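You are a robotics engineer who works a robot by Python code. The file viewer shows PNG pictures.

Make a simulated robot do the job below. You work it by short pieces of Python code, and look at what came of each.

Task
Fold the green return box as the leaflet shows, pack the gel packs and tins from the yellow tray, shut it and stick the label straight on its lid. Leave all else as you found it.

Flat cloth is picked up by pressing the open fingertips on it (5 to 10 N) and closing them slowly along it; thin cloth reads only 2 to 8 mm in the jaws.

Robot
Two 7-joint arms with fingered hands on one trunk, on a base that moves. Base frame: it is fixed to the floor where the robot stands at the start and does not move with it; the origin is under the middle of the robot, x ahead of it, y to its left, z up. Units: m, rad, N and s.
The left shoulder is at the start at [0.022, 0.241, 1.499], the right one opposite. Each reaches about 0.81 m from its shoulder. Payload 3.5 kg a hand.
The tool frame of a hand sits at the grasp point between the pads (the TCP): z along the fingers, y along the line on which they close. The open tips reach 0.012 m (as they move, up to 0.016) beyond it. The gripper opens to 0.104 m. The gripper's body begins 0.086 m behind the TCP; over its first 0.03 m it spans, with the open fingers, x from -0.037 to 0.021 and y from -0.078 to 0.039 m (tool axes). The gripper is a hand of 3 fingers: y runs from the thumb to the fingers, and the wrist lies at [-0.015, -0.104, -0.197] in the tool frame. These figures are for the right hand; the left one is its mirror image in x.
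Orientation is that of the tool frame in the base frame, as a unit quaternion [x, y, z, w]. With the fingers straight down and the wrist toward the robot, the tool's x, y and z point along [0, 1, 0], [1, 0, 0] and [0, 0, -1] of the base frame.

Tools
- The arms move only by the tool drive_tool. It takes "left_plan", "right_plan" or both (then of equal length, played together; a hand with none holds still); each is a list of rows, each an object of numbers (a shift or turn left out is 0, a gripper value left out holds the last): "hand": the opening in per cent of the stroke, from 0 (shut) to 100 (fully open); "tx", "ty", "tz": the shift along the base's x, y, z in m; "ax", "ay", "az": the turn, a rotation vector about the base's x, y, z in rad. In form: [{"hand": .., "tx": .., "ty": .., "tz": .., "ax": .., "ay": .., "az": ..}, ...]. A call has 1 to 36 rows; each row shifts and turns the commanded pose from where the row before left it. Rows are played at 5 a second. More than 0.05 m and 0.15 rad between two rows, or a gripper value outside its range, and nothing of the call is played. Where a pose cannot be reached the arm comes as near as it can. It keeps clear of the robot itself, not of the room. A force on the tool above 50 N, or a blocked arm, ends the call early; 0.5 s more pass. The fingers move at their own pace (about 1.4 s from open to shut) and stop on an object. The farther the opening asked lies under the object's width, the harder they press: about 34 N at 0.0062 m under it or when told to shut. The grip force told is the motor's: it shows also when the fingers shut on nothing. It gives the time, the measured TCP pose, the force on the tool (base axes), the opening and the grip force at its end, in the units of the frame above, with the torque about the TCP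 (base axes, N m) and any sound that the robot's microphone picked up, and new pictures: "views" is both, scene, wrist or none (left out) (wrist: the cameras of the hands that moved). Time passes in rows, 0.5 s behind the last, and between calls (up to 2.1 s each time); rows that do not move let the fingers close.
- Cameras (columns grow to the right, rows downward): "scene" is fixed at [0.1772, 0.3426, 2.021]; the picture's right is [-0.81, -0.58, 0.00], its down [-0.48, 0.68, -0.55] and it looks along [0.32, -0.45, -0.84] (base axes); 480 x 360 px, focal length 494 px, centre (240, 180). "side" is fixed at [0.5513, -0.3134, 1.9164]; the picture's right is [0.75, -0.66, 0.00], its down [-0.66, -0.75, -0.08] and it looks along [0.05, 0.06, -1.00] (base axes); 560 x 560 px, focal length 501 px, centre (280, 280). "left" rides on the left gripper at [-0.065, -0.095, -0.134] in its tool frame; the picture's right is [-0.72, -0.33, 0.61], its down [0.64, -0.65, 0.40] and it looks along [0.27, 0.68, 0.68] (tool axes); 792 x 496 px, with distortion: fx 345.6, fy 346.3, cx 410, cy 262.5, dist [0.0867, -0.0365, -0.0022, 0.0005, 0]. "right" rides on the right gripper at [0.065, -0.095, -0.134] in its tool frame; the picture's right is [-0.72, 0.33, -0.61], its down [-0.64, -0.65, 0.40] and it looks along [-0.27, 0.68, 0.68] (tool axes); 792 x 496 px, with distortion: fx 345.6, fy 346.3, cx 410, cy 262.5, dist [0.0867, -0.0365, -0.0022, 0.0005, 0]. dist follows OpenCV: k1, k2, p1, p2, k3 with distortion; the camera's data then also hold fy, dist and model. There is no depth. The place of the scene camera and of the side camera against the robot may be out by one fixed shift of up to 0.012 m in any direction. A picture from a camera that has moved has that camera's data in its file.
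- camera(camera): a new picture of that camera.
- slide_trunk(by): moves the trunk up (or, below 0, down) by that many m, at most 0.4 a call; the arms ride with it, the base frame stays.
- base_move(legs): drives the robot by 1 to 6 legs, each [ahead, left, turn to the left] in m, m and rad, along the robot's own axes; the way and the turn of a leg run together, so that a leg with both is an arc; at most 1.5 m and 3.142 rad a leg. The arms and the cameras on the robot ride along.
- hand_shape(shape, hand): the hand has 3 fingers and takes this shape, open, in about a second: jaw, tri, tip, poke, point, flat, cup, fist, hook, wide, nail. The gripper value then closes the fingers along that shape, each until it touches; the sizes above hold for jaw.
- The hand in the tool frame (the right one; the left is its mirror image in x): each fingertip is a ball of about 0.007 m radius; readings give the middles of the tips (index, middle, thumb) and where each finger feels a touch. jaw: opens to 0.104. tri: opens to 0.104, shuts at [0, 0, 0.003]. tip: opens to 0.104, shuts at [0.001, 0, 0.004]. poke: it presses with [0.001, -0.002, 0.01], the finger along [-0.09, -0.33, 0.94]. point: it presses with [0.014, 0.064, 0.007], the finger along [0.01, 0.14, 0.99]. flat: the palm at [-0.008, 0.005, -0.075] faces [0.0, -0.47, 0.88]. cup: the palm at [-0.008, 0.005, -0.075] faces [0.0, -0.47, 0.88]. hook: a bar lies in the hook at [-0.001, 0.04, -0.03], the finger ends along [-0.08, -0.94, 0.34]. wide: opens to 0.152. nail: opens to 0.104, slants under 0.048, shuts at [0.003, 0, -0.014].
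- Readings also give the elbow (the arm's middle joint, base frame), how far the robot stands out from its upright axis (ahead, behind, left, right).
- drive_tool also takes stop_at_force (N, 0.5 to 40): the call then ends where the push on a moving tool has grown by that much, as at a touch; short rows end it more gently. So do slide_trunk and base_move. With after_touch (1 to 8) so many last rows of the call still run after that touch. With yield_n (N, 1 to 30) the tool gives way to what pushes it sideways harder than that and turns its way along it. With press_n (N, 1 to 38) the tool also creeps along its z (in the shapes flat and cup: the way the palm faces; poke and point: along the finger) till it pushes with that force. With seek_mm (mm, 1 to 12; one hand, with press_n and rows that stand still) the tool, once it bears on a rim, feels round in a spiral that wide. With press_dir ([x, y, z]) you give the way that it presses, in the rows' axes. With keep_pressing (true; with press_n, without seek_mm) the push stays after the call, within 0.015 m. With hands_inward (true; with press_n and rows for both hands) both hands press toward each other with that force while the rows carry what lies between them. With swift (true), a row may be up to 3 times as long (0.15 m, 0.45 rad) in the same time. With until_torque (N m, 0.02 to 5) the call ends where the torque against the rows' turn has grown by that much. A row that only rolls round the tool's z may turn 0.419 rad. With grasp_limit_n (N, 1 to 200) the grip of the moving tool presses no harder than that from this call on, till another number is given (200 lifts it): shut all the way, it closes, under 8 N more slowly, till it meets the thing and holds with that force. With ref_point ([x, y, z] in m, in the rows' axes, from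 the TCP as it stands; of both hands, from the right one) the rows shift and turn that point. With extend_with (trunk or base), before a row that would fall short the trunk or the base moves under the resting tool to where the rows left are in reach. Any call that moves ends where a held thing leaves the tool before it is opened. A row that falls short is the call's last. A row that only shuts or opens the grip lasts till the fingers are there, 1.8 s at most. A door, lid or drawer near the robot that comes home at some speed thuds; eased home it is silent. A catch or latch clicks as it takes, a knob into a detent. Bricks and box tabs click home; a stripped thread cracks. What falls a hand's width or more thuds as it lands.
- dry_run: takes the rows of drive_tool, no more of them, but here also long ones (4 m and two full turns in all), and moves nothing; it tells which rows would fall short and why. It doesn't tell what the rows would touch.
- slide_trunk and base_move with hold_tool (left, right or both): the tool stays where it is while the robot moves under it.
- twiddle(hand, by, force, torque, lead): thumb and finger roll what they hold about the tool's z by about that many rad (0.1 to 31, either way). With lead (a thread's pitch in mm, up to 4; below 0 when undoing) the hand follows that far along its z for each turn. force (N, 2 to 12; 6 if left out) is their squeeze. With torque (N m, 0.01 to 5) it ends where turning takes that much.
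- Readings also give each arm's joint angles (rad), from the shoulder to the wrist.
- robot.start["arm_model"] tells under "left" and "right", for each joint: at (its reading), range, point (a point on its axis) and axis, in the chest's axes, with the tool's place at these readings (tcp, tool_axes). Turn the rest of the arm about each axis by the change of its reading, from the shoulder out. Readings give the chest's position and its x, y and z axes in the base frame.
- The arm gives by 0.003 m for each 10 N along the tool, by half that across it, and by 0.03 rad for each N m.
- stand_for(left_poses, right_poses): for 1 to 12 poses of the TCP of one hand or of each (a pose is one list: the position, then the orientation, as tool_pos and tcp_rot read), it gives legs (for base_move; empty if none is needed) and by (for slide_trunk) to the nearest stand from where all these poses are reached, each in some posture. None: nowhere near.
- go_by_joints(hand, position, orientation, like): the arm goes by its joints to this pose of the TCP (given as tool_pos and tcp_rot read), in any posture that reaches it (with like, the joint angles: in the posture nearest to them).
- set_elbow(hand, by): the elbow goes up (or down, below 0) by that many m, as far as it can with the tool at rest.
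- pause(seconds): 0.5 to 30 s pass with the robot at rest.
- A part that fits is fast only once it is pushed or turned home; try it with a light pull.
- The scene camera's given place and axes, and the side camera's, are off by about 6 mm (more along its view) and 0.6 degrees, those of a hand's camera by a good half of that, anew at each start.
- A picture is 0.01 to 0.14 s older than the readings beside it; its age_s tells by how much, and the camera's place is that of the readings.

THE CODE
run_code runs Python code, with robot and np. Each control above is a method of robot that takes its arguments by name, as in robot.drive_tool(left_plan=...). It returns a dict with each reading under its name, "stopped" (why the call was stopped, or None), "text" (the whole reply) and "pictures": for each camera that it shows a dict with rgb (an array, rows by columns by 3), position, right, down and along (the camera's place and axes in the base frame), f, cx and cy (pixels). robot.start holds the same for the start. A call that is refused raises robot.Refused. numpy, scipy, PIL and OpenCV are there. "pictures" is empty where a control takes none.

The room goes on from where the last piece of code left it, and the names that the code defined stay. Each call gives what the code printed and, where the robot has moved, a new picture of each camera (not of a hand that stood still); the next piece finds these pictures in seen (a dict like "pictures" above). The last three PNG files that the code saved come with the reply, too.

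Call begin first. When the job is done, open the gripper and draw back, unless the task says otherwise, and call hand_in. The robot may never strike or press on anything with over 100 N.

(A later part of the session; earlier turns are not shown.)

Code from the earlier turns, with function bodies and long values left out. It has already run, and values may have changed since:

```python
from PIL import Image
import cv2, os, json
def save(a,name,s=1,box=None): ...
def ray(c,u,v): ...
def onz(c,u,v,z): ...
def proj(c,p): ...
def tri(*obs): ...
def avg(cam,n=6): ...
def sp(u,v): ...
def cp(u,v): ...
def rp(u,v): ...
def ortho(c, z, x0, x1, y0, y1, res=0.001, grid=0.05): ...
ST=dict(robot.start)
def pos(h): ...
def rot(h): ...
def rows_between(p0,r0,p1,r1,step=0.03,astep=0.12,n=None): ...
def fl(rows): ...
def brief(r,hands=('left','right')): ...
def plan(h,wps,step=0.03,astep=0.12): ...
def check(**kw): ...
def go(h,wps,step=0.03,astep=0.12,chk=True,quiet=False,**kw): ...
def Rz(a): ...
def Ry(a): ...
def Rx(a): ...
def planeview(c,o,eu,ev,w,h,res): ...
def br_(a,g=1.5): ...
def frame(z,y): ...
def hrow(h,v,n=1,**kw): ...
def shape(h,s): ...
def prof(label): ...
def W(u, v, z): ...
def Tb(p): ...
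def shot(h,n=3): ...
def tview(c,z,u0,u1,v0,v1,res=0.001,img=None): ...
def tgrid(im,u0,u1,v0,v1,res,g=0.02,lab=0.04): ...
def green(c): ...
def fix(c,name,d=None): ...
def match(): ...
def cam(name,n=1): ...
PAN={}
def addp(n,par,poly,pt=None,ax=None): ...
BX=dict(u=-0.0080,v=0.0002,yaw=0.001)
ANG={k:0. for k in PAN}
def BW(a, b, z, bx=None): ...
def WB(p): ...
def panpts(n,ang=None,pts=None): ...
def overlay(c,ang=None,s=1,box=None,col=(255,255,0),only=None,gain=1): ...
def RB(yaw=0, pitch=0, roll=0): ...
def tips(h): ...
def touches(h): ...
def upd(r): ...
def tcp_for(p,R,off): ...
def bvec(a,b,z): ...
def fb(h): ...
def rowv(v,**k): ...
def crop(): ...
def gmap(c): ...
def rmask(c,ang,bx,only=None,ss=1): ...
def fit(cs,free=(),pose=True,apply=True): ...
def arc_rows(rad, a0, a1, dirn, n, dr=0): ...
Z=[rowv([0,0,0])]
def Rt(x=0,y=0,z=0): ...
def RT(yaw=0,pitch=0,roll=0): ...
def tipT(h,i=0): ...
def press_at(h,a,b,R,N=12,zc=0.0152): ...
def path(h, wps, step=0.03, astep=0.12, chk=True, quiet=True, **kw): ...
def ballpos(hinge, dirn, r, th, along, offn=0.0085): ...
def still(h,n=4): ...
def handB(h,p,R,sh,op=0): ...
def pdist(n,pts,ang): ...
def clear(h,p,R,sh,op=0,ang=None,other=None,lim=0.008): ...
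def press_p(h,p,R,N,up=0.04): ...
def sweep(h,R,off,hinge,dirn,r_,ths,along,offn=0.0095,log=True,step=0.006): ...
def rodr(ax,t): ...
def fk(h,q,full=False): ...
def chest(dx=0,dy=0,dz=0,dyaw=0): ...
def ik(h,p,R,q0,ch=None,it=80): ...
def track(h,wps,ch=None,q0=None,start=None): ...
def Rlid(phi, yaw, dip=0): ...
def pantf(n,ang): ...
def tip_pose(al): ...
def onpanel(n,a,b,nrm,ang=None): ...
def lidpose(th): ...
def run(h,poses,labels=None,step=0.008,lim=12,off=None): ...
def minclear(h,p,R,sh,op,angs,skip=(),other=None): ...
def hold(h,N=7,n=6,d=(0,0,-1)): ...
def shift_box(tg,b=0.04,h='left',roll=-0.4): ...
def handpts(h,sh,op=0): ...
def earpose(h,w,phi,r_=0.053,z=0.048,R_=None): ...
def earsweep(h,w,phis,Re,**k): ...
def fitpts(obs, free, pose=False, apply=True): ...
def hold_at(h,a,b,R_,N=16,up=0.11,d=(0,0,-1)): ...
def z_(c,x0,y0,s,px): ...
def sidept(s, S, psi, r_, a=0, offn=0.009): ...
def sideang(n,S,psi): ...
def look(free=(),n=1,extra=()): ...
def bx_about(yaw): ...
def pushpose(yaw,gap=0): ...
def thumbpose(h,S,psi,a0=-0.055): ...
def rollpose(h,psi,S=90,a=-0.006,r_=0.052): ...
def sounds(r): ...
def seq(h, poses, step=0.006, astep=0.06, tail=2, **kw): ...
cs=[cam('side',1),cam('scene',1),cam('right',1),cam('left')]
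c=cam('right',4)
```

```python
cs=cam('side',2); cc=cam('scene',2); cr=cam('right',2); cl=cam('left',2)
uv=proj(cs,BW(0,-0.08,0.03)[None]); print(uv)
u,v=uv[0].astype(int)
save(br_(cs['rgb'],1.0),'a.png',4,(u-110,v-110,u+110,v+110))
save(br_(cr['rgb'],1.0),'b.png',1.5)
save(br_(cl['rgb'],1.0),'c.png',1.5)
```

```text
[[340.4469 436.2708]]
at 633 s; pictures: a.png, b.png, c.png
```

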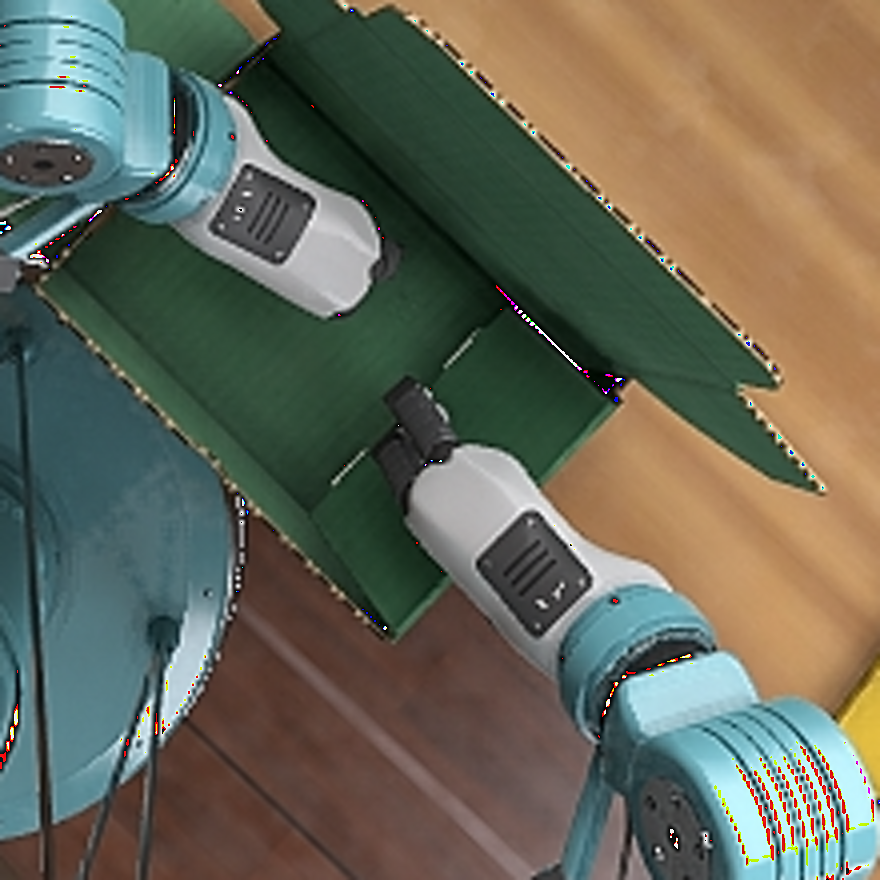

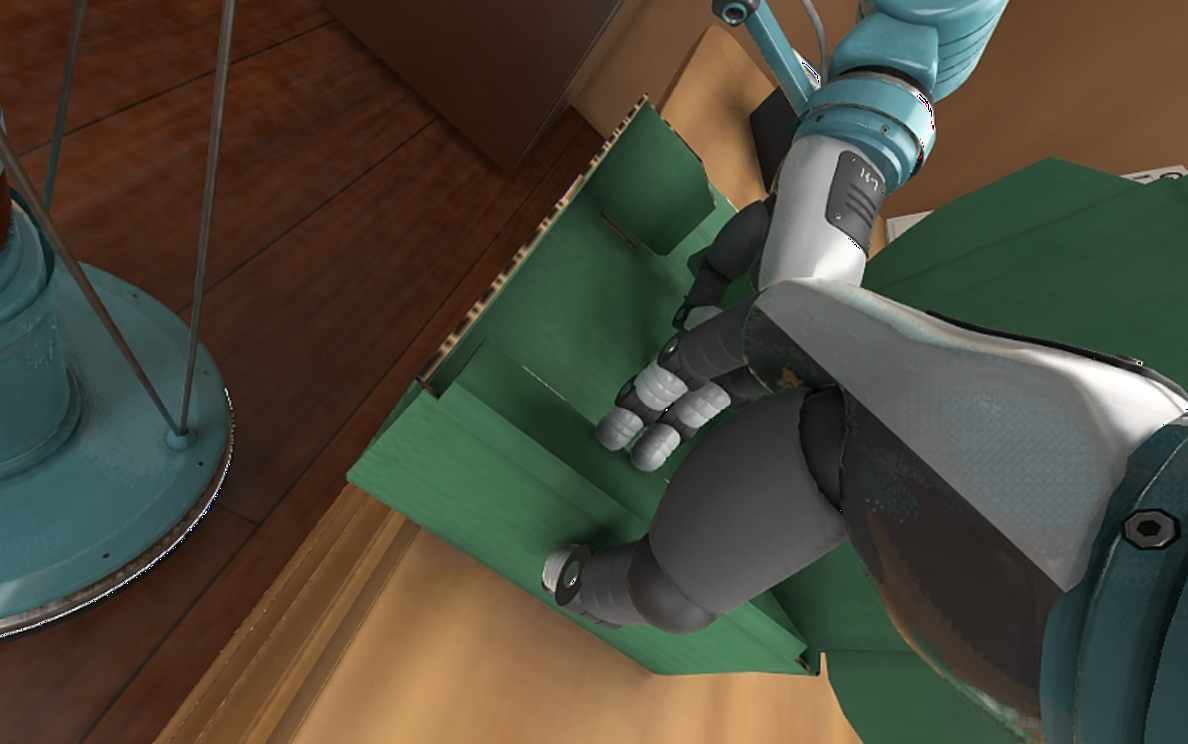

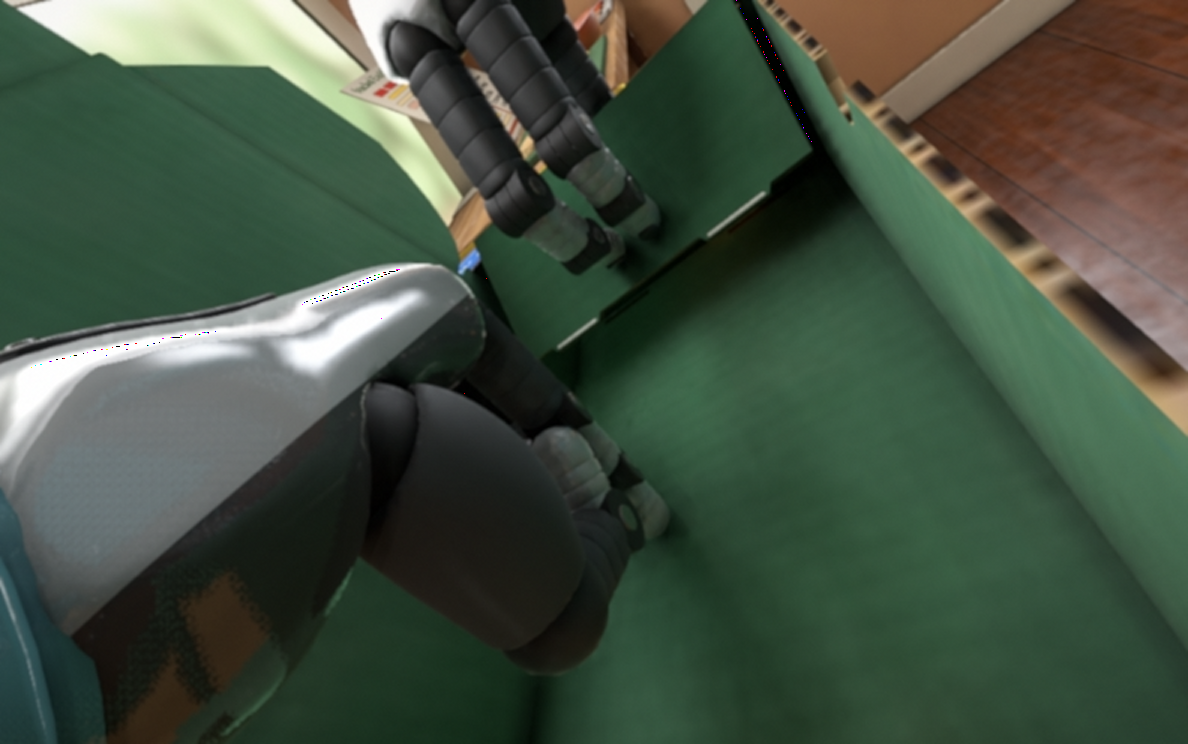

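```python
r=upd(robot.pause(seconds=0.5)); print(r['text']); print([k for k in r])
print(PAN)
```

```text
time: 633.8
left_tool_pos: [0.4948, -0.4509, 0.9129]
left_tcp_rot: [0.978, 0.17, 0.021, 0.12]
left_force: [1.6, -0.7, 9.7]
left_mean force: [1.11, -0.26, 8.97]
left_still pressing with: 10
left_wrist_torque: [0.04, 0.06, 0.01]
left_width: 0.0001
left_grasp_force: 0.1
left_shape: poke
left_fingertips: [[-0.0039, -0.0071, -0.0012], [0.0092, -0.0034, -0.0468], [-0.0053, -0.0031, -0.0411]]
left_touch: [[-0.0072, -0.0074, 0.0071], -, -]
left_joint angles: [0.915, 0.586, -1.443, 1.524, 1.583, -0.499, -0.757]
left_elbow: [0.2733, -0.118, 1.1717]
right_tool_pos: [0.4712, -0.5717, 0.9536]
right_tcp_rot: [-0.012, 1.0, -0.005, 0.001]
right_force: [-1.3, 3.1, 16.3]
right_mean force: [-0.59, 3.18, 15.71]
right_wrist_torque: [0.45, -0.05, 0.03]
right_width: 0.0457
right_grasp_force: 4.9
right_shape: jaw
right_fingertips: [[0.0061, 0.0281, 0.0032], [-0.0111, 0.0307, 0.0038], [0.0002, -0.0285, 0.0024]]
right_touch: [[0.0091, 0.0283, 0.0101], [-0.0147, 0.0295, 0.0106], [0.0013, -0.0208, 0.0021]]
right_joint angles: [0.524, 0.487, -0.71, 1.78, 1.107, -1.335, -0.737]
right_elbow: [0.2959, -0.8723, 1.1061]
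trunk travel left (down, up): [-0.436, 0.319]
robot x, y, heading: [0.0716, -0.5269, 0.107]
stands out: [0.468, 0.24, 0.453, 0.439]
chest position: [0.0884, -0.5251, 1.3413]
chest axes: [[0.9933, 0.107, -0.0437], [-0.1071, 0.9942, -0.0003], [0.0434, 0.005, 0.999]]
['stopped', 'text', 'time', 'left_tool_pos', 'left_tcp_rot', 'left_force', 'left_mean force', 'left_still pressing with', 'left_wrist_torque', 'left_width', 'left_grasp_force', 'left_shape', 'left_fingertips', 'left_touch', 'left_joint angles', 'left_elbow', 'right_tool_pos', 'right_tcp_rot', 'right_force', 'right_mean force', 'right_wrist_torque', 'right_width', 'right_grasp_force', 'right_shape', 'right_fingertips', 'right_touch', 'right_joint angles', 'right_elbow', 'trunk travel left (down, up)', 'robot x, y, heading', 'stands out', 'chest position', 'chest axes', 'pictures']
{'base': {'par': None, 'poly': array([[-0.074 , -0.1165],
       [-0.074 ,  0.1165],
       [ 0.074 ,  0.1165],
       [ 0.074 , -0.1165]]), 'pt': None, 'ax': None}, 'F': {'par': 'base', 'poly': array([[-0.074 , -0.1135],
       [-0.074 ,  0.1135],
       [-0.145 ,  0.1135],
       [-0.145 ,  0.01  ],
       [-0.135 ,  0.    ],
       [-0.145 , -0.01  ],
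       [-0.145 , -0.1135]]), 'pt': array([-0.074,  0.   ,  0.   ]), 'ax': array([0., 1., 0.])}, 'B': {'par': 'base', 'poly': array([[ 0.074 , -0.1135],
       [ 0.074 ,  0.1135],
       [ 0.144 ,  0.1135],
       [ 0.144 , -0.1135]]), 'pt': array([0.074, 0.   , 0.   ]), 'ax': array([ 0., -1.,  0.])}, 'lid': {'par': 'B', 'poly': array([[ 0.144, -0.105],
       [ 0.144,  0.105],
       [ 0.289,  0.105],
       [ 0.289, -0.105]]), 'pt': array([0.144, 0.   , 0.   ]), 'ax': array([ 0., -1.,  0.])}, 'tuck': {'par': 'lid', 'poly': array([[ 0.289, -0.099],
       [ 0.289,  0.099],
       [ 0.335,  0.099],
       [ 0.348,  0.094],
       [ 0.353,  0.081],
       [ 0.353, -0.081],
       [ 0.348, -0.094],
       [ 0.335, -0.099]]), 'pt': array([0.289, 0.   , 0.   ]), 'ax': array([ 0., -1.,  0.])}, 'eFL': {'par': 'F', 'poly': array([[-0.0765,  0.1135],
       [-0.0765,  0.18  ],
       [-0.08  ,  0.183 ],
       [-0.1275,  0.183 ],
       [-0.14  ,  0.158 ],
       [-0.143 ,  0.1135]]), 'pt': array([0.    , 0.1135, 0.    ]), 'ax': array([1., 0., 0.])}, 'eBL': {'par': 'B', 'poly': array([[0.0765, 0.1135],
       [0.0765, 0.18  ],
       [0.08  , 0.183 ],
       [0.1275, 0.183 ],
       [0.14  , 0.158 ],
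       [0.143 , 0.1135]]), 'pt': array([0.    , 0.1135, 0.    ]), 'ax': array([1., 0., 0.])}, 'SL': {'par': 'base', 'poly': array([[-0.0755,  0.1165],
       [ 0.0755,  0.1165],
       [ 0.0755,  0.188 ],
       [-0.0755,  0.188 ]]), 'pt': array([0.    , 0.1165, 0.    ]), 'ax': array([1., 0., 0.])}, 'TL': {'par': 'SL', 'poly': array([[-0.071 ,  0.188 ],
       [ 0.071 ,  0.188 ],
       [ 0.071 ,  0.1945],
       [-0.071 ,  0.1945]]), 'pt': array([0.   , 0.188, 0.   ]), 'ax': array([1., 0., 0.])}, 'IL': {'par': 'TL', 'poly': array([[-0.071 ,  0.1945],
       [ 0.071 ,  0.1945],
       [ 0.068 ,  0.263 ],
       [-0.068 ,  0.263 ]]), 'pt': array([0.    , 0.1945, 0.    ]), 'ax': array([1., 0., 0.])}, 'wL': {'par': 'lid', 'poly': array([[0.146, 0.105],
       [0.148, 0.114],
       [0.155, 0.126],
       [0.17 , 0.141],
       [0.188, 0.153],
       [0.208, 0.166],
       [0.26 , 0.166],
       [0.282, 0.105]]), 'pt': array([0.   , 0.105, 0.   ]), 'ax': array([1., 0., 0.])}, 'eFR': {'par': 'F', 'poly': array([[-0.0765, -0.1135],
       [-0.0765, -0.18  ],
       [-0.08  , -0.183 ],
       [-0.1275, -0.183 ],
       [-0.14  , -0.158 ],
       [-0.143 , -0.1135]]), 'pt': array([ 0.    , -0.1135,  0.    ]), 'ax': array([-1.,  0.,  0.])}, 'eBR': {'par': 'B', 'poly': array([[ 0.0765, -0.1135],
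       [ 0.0765, -0.18  ],
       [ 0.08  , -0.183 ],
       [ 0.1275, -0.183 ],
       [ 0.14  , -0.158 ],
       [ 0.143 , -0.1135]]), 'pt': array([ 0.    , -0.1135,  0.    ]), 'ax': array([-1.,  0.,  0.])}, 'SR': {'par': 'base', 'poly': array([[-0.0755, -0.1165],
       [ 0.0755, -0.1165],
       [ 0.0755, -0.188 ],
       [-0.0755, -0.188 ]]), 'pt': array([ 0.    , -0.1165,  0.    ]), 'ax': array([-1.,  0.,  0.])}, 'TR': {'par': 'SR', 'poly': array([[-0.071 , -0.188 ],
       [ 0.071 , -0.188 ],
       [ 0.071 , -0.1945],
       [-0.071 , -0.1945]]), 'pt': array([ 0.   , -0.188,  0.   ]), 'ax': array([-1.,  0.,  0.])}, 'IR': {'par': 'TR', 'poly': array([[-0.071 , -0.1945],
       [ 0.071 , -0.1945],
       [ 0.068 , -0.263 ],
       [-0.068 , -0.263 ]]), 'pt': array([ 0.    , -0.1945,  0.    ]), 'ax': array([-1.,  0.,  0.])}, 'wR': {'par': 'lid', 'poly': array([[ 0.146, -0.105],
       [ 0.148, -0.114],
       [ 0.155, -0.126],
       [ 0.17 , -0.141],
       [ 0.188, -0.153],
       [ 0.208, -0.166],
       [ 0.26 , -0.166],
       [ 0.282, -0.105]]), 'pt': array([ 0.   , -0.105,  0.   ]), 'ax': array([-1.,  0.,  0.])}}
at 634 s; pictures: scene, side
```

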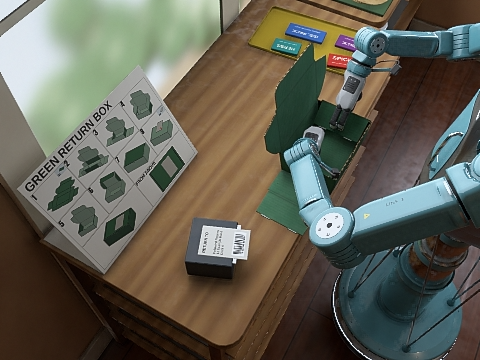

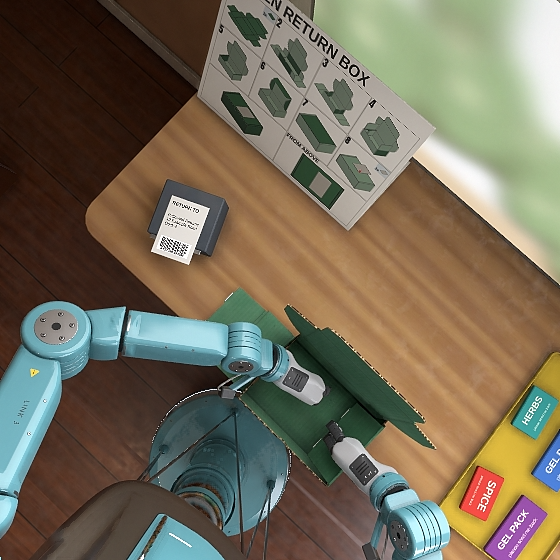

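```python
def step(h,da=0,db=0,dz=0,op=None,n=1,**kw):
    d=bvec(da,db,dz)/n
    rows=[dict(tx=float(d[0]),ty=float(d[1]),tz=float(d[2])) for _ in range(n)]+Z*2
    if op is not None: rows[0]['hand']=float(op)
    r=upd(robot.drive_tool(**{h+'_plan':rows},**kw))
    t=tips(h); o='left' if h=='right' else 'right'
    print('F',fb(h).round(1),'oth',fb(o).round(1),'w',ST[h+'_width'],'g',ST[h+'_grasp_force'],'fing',t[:2].mean(0).round(4),'thumb',t[2].round(4),sounds(r) or '',r['stopped'] or '')
    return r
step('right',dz=0.002)
for i in range(3): step('right',db=-0.002)
cr=cam('right',2); cl=cam('left',2); cs=cam('side',2)
save(np.clip(br_(cr['rgb'],1.0),0,255).astype(np.uint8),'b.png',1.5)
save(np.clip(br_(cl['rgb'],1.6),0,255).astype(np.uint8),'c.png',3,(280,0,620,280))
save(cs['rgb'].astype(np.uint8),'a.png',5,(270,370,430,530))
```

```text
F [ 0.1  3.4 13.1] oth [ 0.9 -0.9  9.6] w 0.0457 g 4.9 fing [-0.0033 -0.064   0.0498] thumb [-0.0089 -0.1217  0.0519]  
F [ 0.1  4.5 12.6] oth [0.1 0.1 9.8] w 0.0457 g 4.6 fing [-0.0035 -0.0632  0.0506] thumb [-0.0089 -0.1209  0.0524]  
F [ 0.4  6.1 11.9] oth [-0.3  0.2  9.7] w 0.0457 g 5.0 fing [-0.0034 -0.0646  0.0496] thumb [-0.008  -0.121   0.0514]  
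F [ 0.9  7.6 11.8] oth [ 0.  -0.1 10. ] w 0.046 g 5.0 fing [-0.0034 -0.0658  0.0508] thumb [-0.0079 -0.1237  0.0531]
at 638 s; pictures: scene, right, side, b.png, c.png, a.png
```

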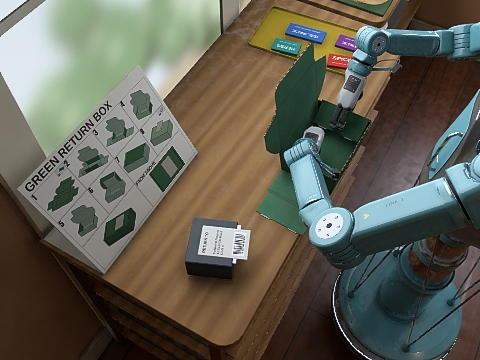

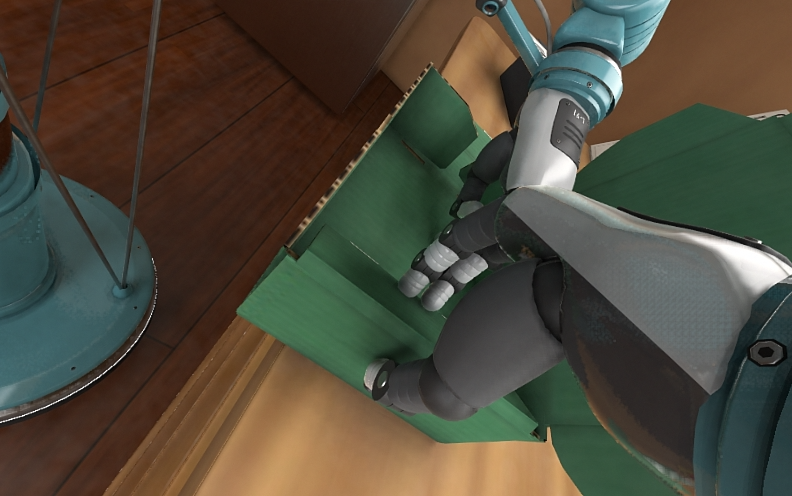

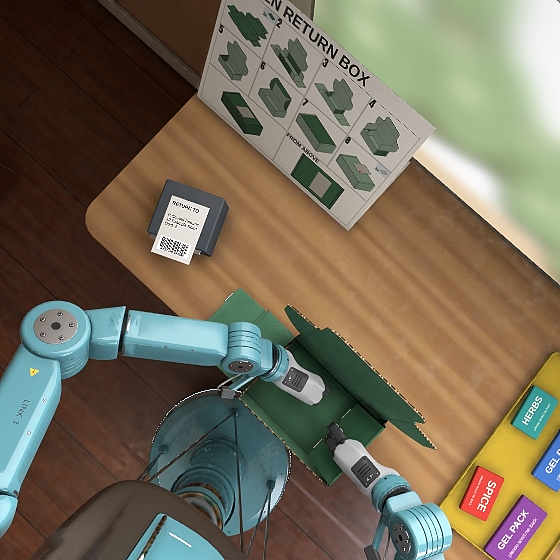

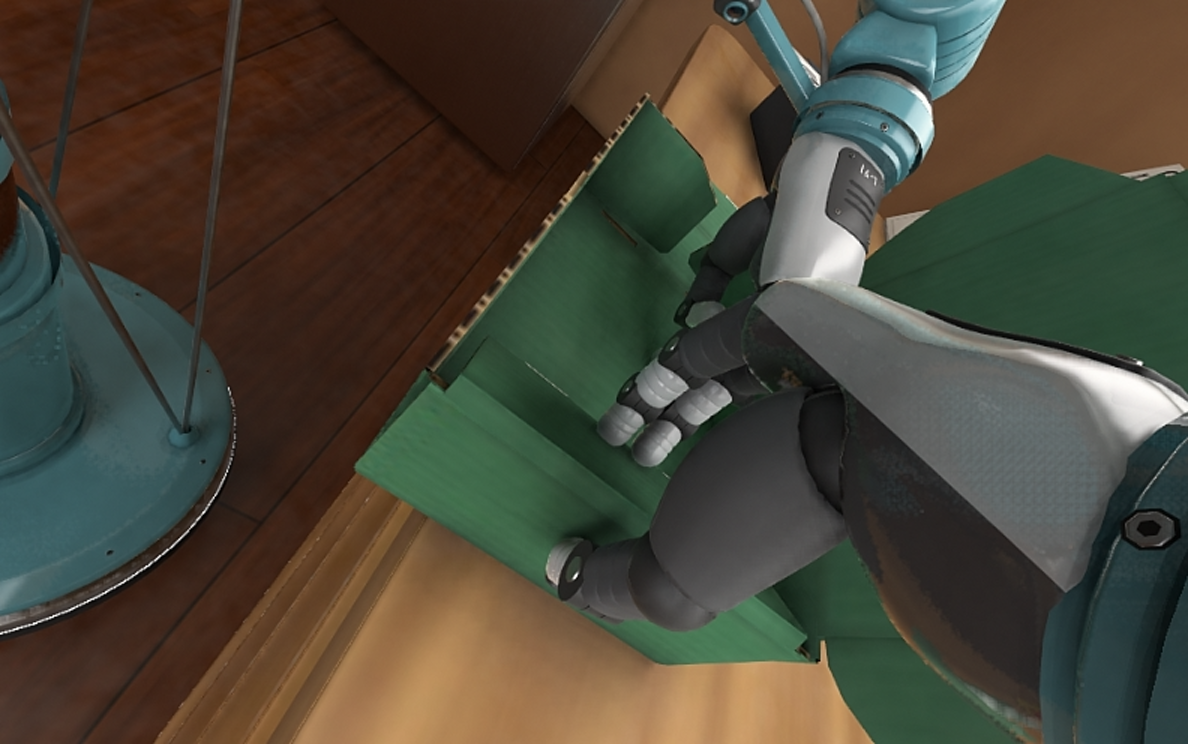

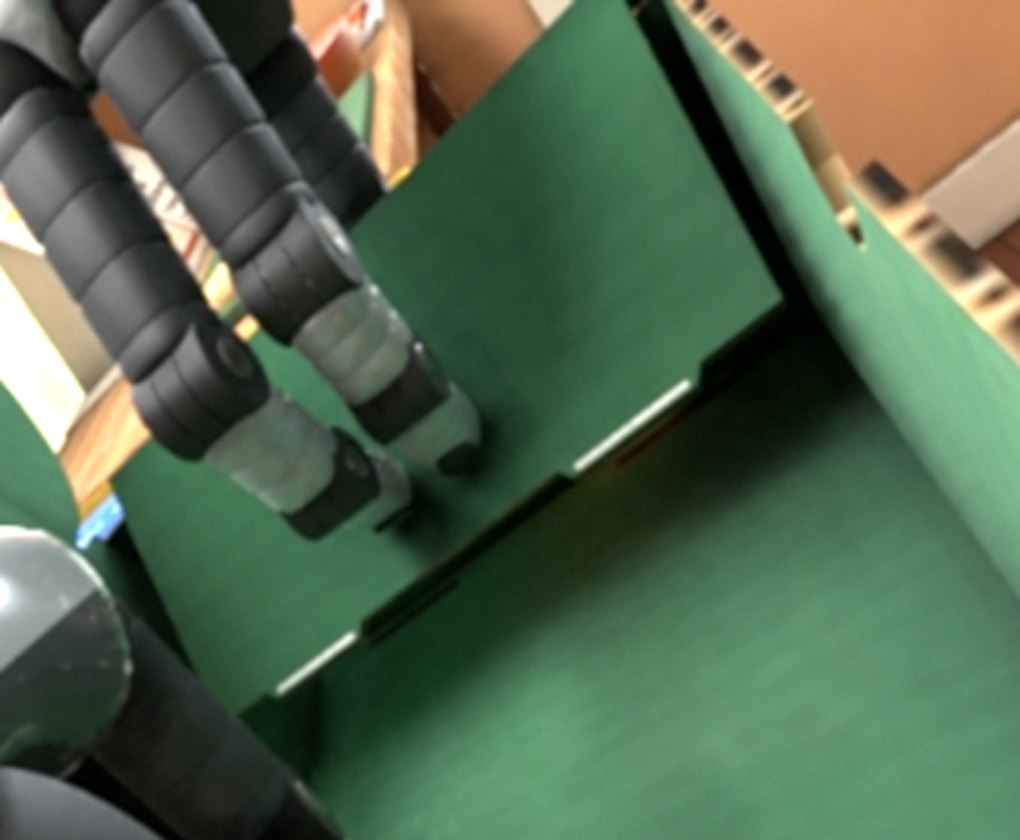

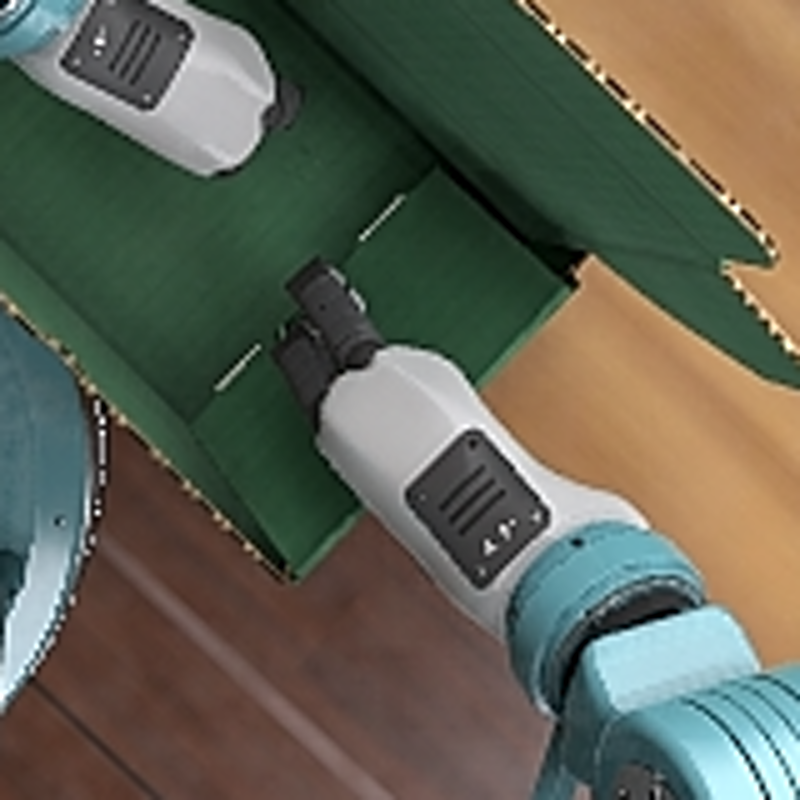

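```python
step('right',db=0.005,n=2)
def sv(a,name,s=1,box=None,gam=1.0,gain=1.0):
    a=np.asarray(a,float)
    if box: a=a[box[1]:box[3],box[0]:box[2]]
    a=255*np.clip(a*gain/255,0,1)**gam
    if s!=1: a=cv2.resize(a,None,fx=s,fy=s,interpolation=cv2.INTER_CUBIC)
    a=np.clip(a,0,255).astype(np.uint8)
    if name: Image.fromarray(a).save(name)
    return a
cr=cam('right',6); cl=cam('left',6)
A=sv(cr['rgb'],None,8,(245,205,345,305),0.7,1.5); B_=sv(cr['rgb'],None,8,(480,365,580,465),0.7,1.5)
Image.fromarray(np.hstack([A,B_])).save('a.png')
sv(cl['rgb'],'c.png',4,(320,0,600,270),0.5,2.5)
print(WB(cr['position']),WB(cl['position']))
```

```text
F [ 0.4  3.3 12.8] oth [ 0.6 -1.1  9.6] w 0.0455 g 4.9 fing [-0.0043 -0.0637  0.051 ] thumb [-0.0098 -0.1214  0.0532]  
[-0.0821 -0.1874  0.1944] [-0.0687  0.1225  0.118 ]
at 639 s; pictures: scene, right, side, a.png, c.png
```

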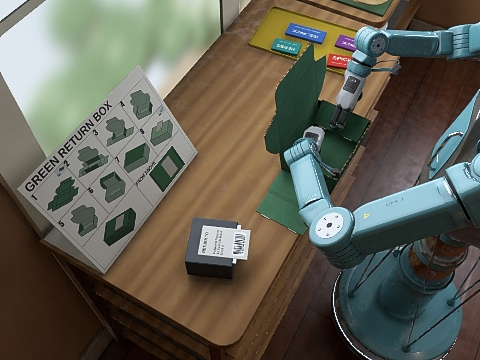

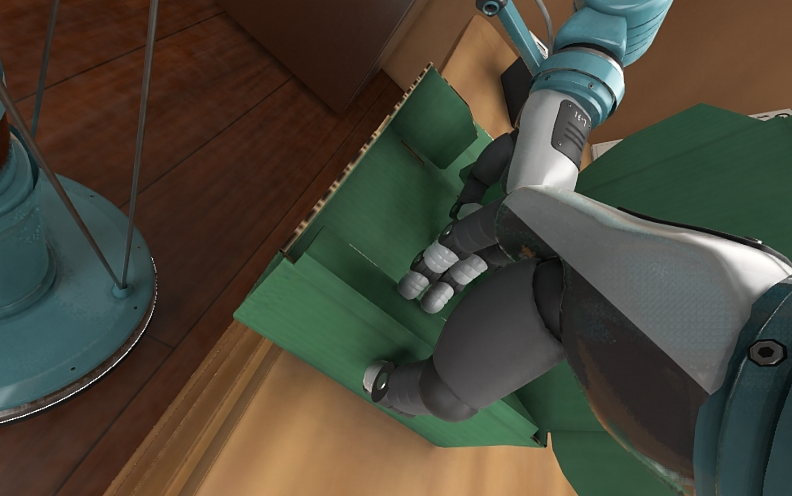

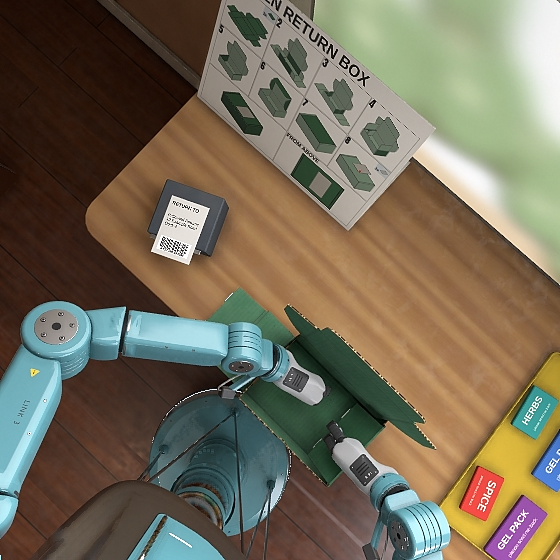

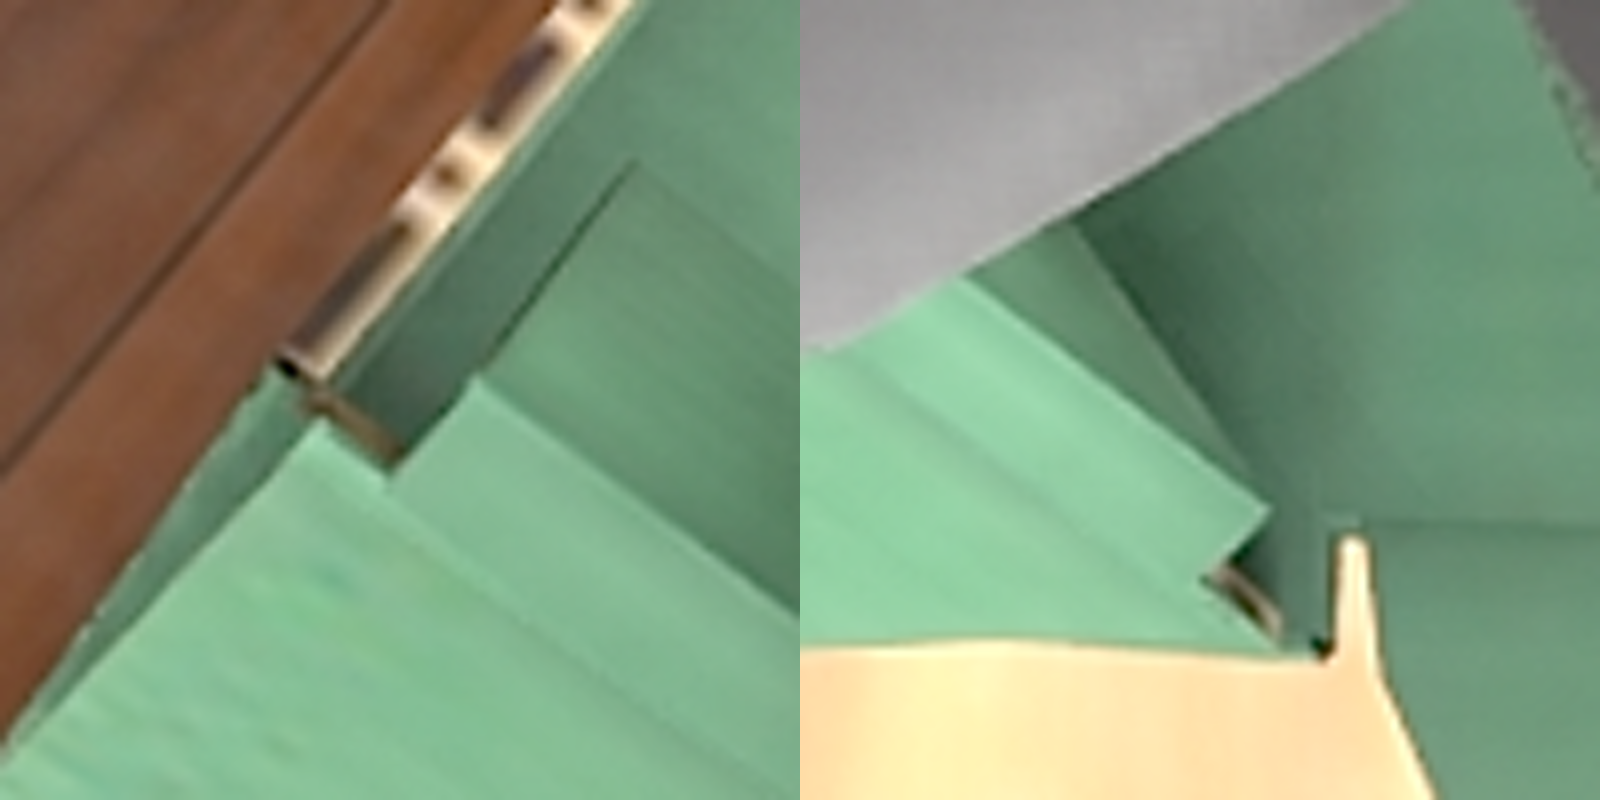

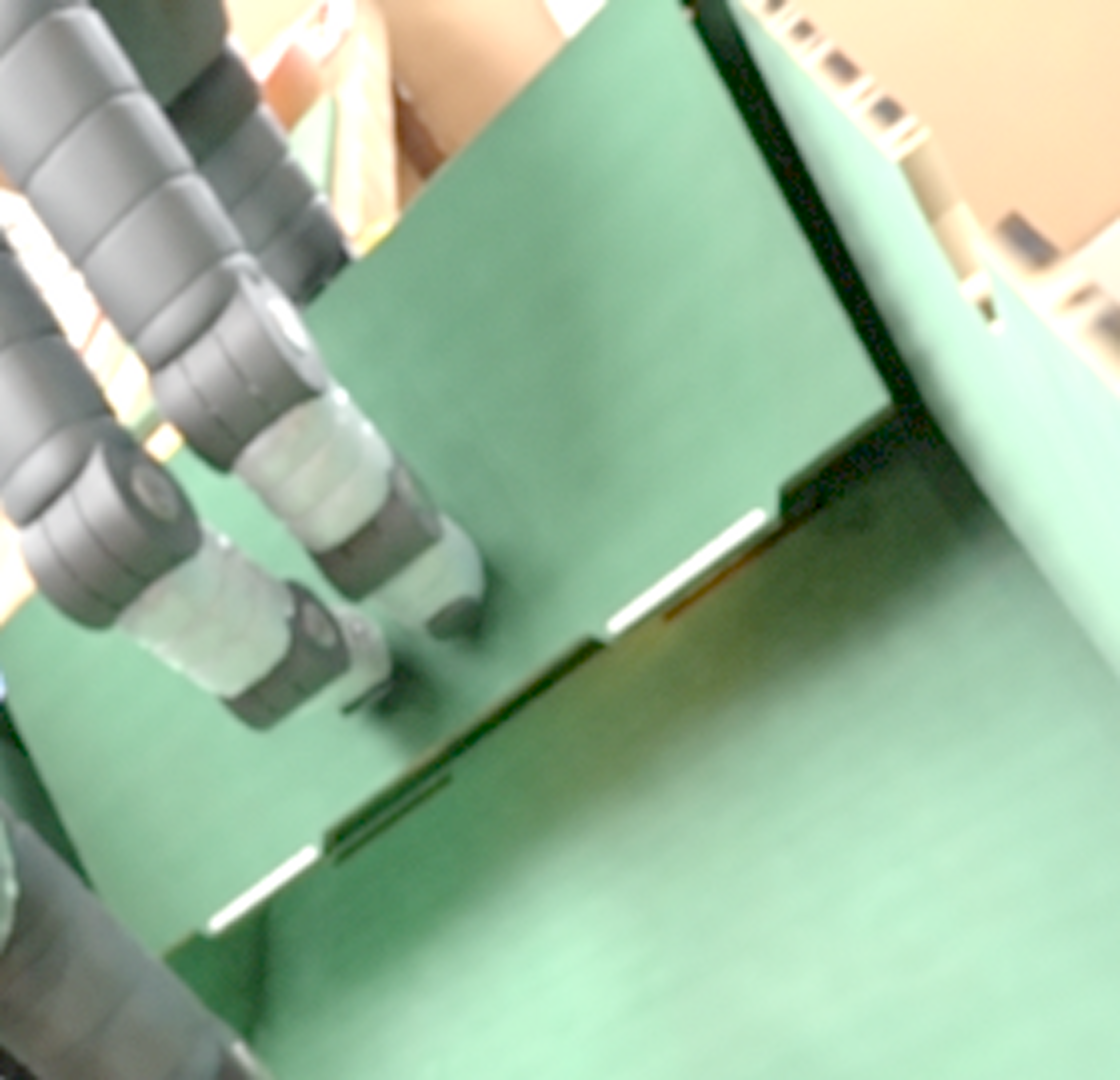

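```python
def ona(c,uv,a):
    o=WB(c['position']); d=WB(c['position']+ray(c,*uv))-o
    return o+d*(a-o[0])/d[0]
def zb(x,y): return (480+(x-800+.5)/8-.5,365+(y+.5)/8-.5)
try:
    for n,q in dict(stripout=(1205,580),stripin=(1270,510),inner1=(1250,470),inner2=(1080,230),outertop=(1280,655)).items():
        print(n,[ona(cr,zb(*q),a).round(4) for a in (0.068,0.071,0.0755)])
except Exception as e: print(e)
```

```text
stripout [array([[ 0.068 , -0.0373,  0.3445],
       [ 0.2293, -0.2642,  0.1154]]), array([[ 0.071 , -0.0343,  0.3475],
       [ 0.2356, -0.2657,  0.1138]]), array([[ 0.0755, -0.0298,  0.352 ],
       [ 0.2449, -0.268 ,  0.1114]])]
stripin [array([[ 0.068 , -0.0373,  0.3445],
       [ 0.2309, -0.2688,  0.1179]]), array([[ 0.071 , -0.0343,  0.3475],
       [ 0.2372, -0.2704,  0.1164]]), array([[ 0.0755, -0.0298,  0.352 ],
       [ 0.2465, -0.2729,  0.1141]])]
inner1 [array([[ 0.068 , -0.0373,  0.3445],
       [ 0.2281, -0.2707,  0.1176]]), array([[ 0.071 , -0.0343,  0.3475],
       [ 0.2343, -0.2724,  0.1161]]), array([[ 0.0755, -0.0298,  0.352 ],
       [ 0.2436, -0.2749,  0.1138]])]
inner2 [array([[ 0.068 , -0.0373,  0.3445],
       [ 0.2058, -0.282 ,  0.1139]]), array([[ 0.071 , -0.0343,  0.3475],
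       [ 0.2116, -0.2839,  0.1123]]), array([[ 0.0755, -0.0298,  0.352 ],
       [ 0.2202, -0.2867,  0.1099]])]
outertop [array([[ 0.068 , -0.0373,  0.3445],
       [ 0.2366, -0.2612,  0.1173]]), array([[ 0.071 , -0.0343,  0.3475],
       [ 0.243 , -0.2626,  0.1157]]), array([[ 0.0755, -0.0298,  0.352 ],
       [ 0.2526, -0.2649,  0.1134]])]
at 639 s; pictures: none, as the robot has not moved
```

```python
def onp(c,uv,ax,val):
    o,d=ray(c,*uv); o2=WB(o); d=WB(o+d)-o2
    return o2+d*(val-o2[ax])/d[ax]
for n,q in dict(stripout=(1205,580),stripin=(1270,510),inner1=(1250,470),inner2=(1080,230),outertop=(1280,655)).items():
    print(n,[onp(cr,zb(*q),0,a).round(4).tolist() for a in (0.064,0.068,0.071,0.0755)])
def zf(x,y): return (245+(x+.5)/8-.5,205+(y+.5)/8-.5)
for n,q in dict(outc=(320,420),stripout=(385,485),stripin=(480,375),innerend=(635,160),Ftop=(280,355)).items():
    print(n,[onp(cr,zf(*q),2,z).round(4).tolist() for z in (0.073,0.077,0.08)])
```

```text
stripout [[0.064, -0.1164, 0.0799], [0.068, -0.1145, 0.0768], [0.071, -0.113, 0.0745], [0.0755, -0.1108, 0.0709]]
stripin [[0.064, -0.1125, 0.0842], [0.068, -0.1105, 0.0812], [0.071, -0.1089, 0.079], [0.0755, -0.1066, 0.0756]]
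inner1 [[0.064, -0.1101, 0.0827], [0.068, -0.1079, 0.0797], [0.071, -0.1064, 0.0774], [0.0755, -0.104, 0.0739]]
inner2 [[0.064, -0.0928, 0.0683], [0.068, -0.0902, 0.0648], [0.071, -0.0883, 0.0623], [0.0755, -0.0854, 0.0584]]
outertop [[0.064, -0.1207, 0.0853], [0.068, -0.1189, 0.0823], [0.071, -0.1176, 0.0801], [0.0755, -0.1155, 0.0767]]
outc [[-0.0771, -0.112, 0.073], [-0.0773, -0.1145, 0.077], [-0.0774, -0.1164, 0.08]]
stripout [[-0.0729, -0.1129, 0.073], [-0.0732, -0.1153, 0.077], [-0.0734, -0.1171, 0.08]]
stripin [[-0.0724, -0.1045, 0.073], [-0.0728, -0.1072, 0.077], [-0.073, -0.1093, 0.08]]
innerend [[-0.0726, -0.0872, 0.073], [-0.0729, -0.0905, 0.077], [-0.0732, -0.093, 0.08]]
Ftop [[-0.0804, -0.1104, 0.073], [-0.0804, -0.1129, 0.077], [-0.0805, -0.1148, 0.08]]
at 639 s; pictures: none, as the robot has not moved
```

```python
step('right',db=0.002)
p=pos('left')
r=path('left',[(p+[0,0,0.02],None)],step=0.007); print(fb('right').round(1))
r=path('left',[(p+[0,0,0.11],None),(p+[0,0,0.12]+bvec(-0.02,0.06,0),None)],step=0.025); print(fb('right').round(1),tips('right'))
shape('left','jaw'); hrow('left',35)
ANG.update(TR=40,IR=88,SR=93)
cs=look(('B','F','lid','eBL','eFL'),2,extra=('left',))
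save(overlay(cs[2],s=1.5,gain=1.3),'a.png'); save(overlay(cs[0],s=3,box=(190,260,460,520)),'b.png')
```

```text
F [ 0.4  1.6 12. ] oth [ 1.1  0.3 10.2] w 0.0451 g 4.8 fing [-0.0037 -0.0635  0.0498] thumb [-0.0089 -0.1204  0.0508]  
[-0.3  1.  11.6]
[-0.4  2.2 10.2] [[-0.0123 -0.0647  0.0495]
 [ 0.0051 -0.0621  0.0491]
 [-0.0088 -0.1203  0.0505]]
{'u': -0.1465, 'v': 0.009, 'yaw': -0.0227} {'B': 81.0, 'F': 87.0, 'lid': 0.3, 'eBL': 86.0, 'eFL': 92.9} -115369 -115369
at 645 s; pictures: scene, left, side, a.png, b.png
```

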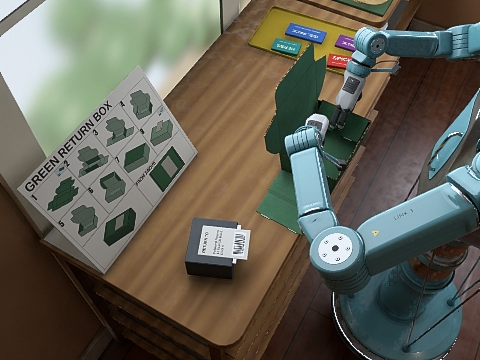

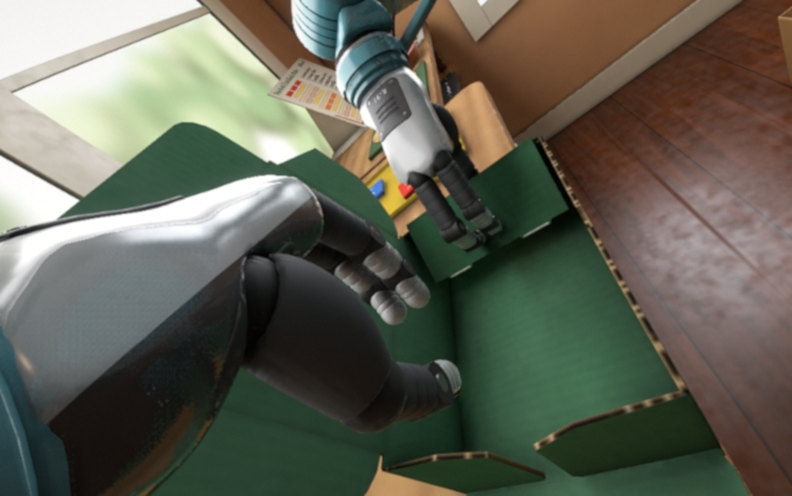

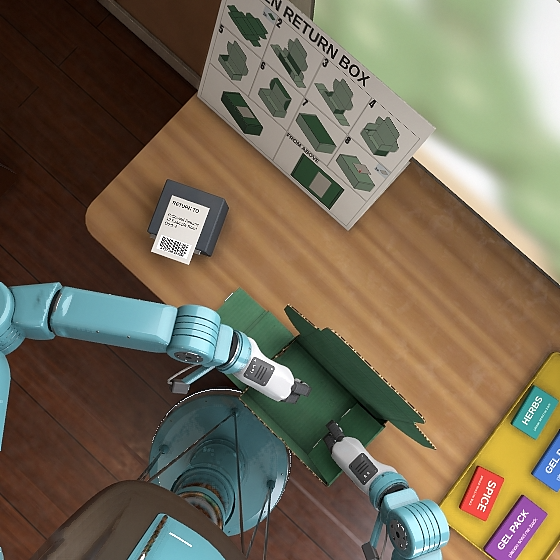

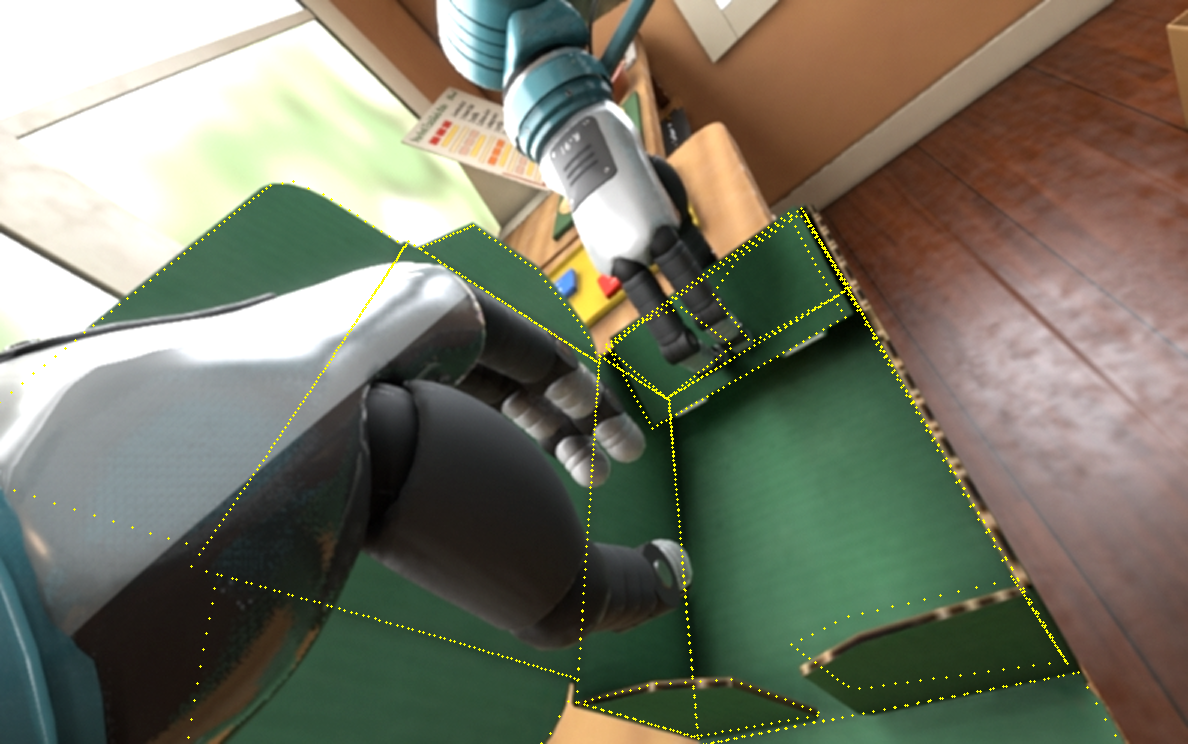

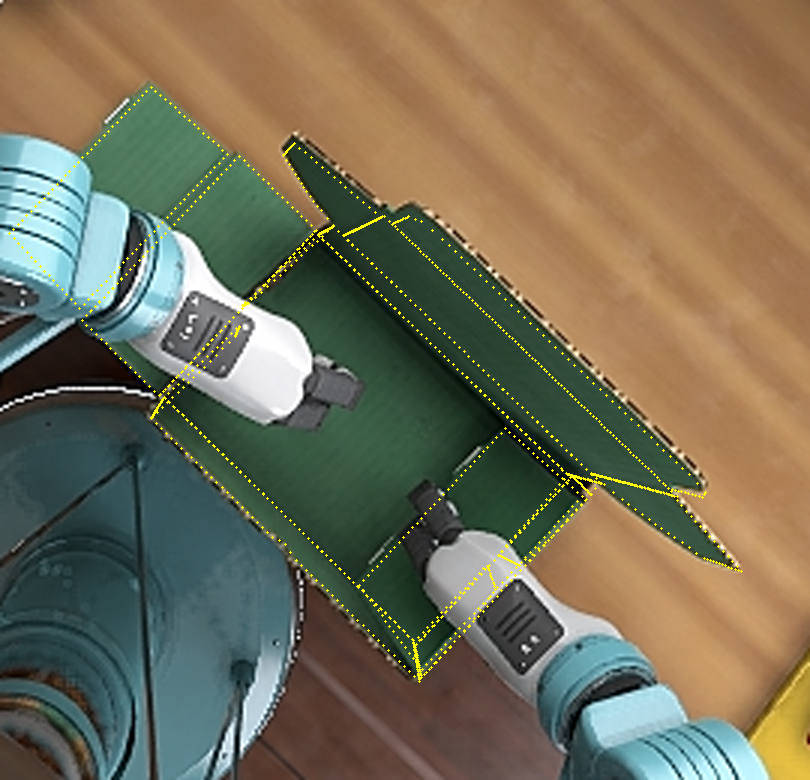

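```python
ANG.update(eFL=87,F=86)
def earpinch(B,yaw=-1.57,pit=-0.12,roll=0.0,x=0.124,y=0.157):
    an=dict(ANG,B=B); q=panpts('eBL',an,[(x,y)])[0]
    R_=RB(yaw,pit,roll); return tcp_for(BW(*q),R_,[0.001,0,0.0035]),R_,an,q
oth=handB('right',pos('right'),rot('right'),'jaw',40)
for roll in (-0.2,-0.1,0,0.1,0.2):
  for B in (81,90):
    p,R_,an,q=earpinch(B,roll=roll)
    print(roll,B,q.round(4),clear('left',p,R_,'jaw',25,an,oth,lim=0.012), WB(p+R_.apply([0.015,-0.104,-0.197])).round(3))
```

```text
-0.2 81 [0.039  0.1166 0.0577] ['palm-lid 10.0', 'mid2-eBL 10.2', 'palm-wL 2.3'] [0.09  0.244 0.238]
-0.2 90 [0.0306 0.1166 0.0515] ['palm-lid -4.8', 'mid2-eBL 10.2', 'palm-wL -16.0'] [0.081 0.244 0.232]
-0.1 81 [0.039  0.1166 0.0577] ['mid2-eBL 10.2'] [0.071 0.244 0.242]
-0.1 90 [0.0306 0.1166 0.0515] ['palm-lid 4.5', 'mid2-eBL 10.2', 'palm-wL -4.6'] [0.063 0.244 0.236]
0 81 [0.039  0.1166 0.0577] ['mid2-eBL 10.2'] [0.053 0.244 0.244]
0 90 [0.0306 0.1166 0.0515] ['mid2-eBL 10.2', 'palm-wL 7.5'] [0.045 0.244 0.238]
0.1 81 [0.039  0.1166 0.0577] ['mid2-eBL 10.3'] [0.034 0.244 0.245]
0.1 90 [0.0306 0.1166 0.0515] ['mid2-eBL 10.2'] [0.026 0.244 0.239]
0.2 81 [0.039  0.1166 0.0577] ['mid2-eBL 10.3'] [0.016 0.244 0.243]
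0.2 90 [0.0306 0.1166 0.0515] ['mid2-eBL 10.2'] [0.007 0.244 0.237]
at 645 s; pictures: none, as the robot has not moved
```

```python
p,R_,an,q=earpinch(81,yaw=-1.6,roll=0.12)
hrow('left',28)
path('left',[(p+[0,0,0.06],R_),(p+[0,0,0.03],R_)],step=0.02)
path('left',[(p,R_)],step=0.005,stop_at_force=3)
print(tips('left'),fb('left').round(1),fb('right').round(1))
cl=cam('left',2); save(overlay(cl,s=1.5,gain=1.3,only=['eBL','eFL']),'a.png')
```

```text
[[0.0305 0.095  0.0588]
 [0.0473 0.0925 0.0606]
 [0.0384 0.1388 0.0548]] [ 0.2  1.  -0.5] [-0.2  1.8 10.4]
at 650 s; pictures: scene, left, side, a.png
```

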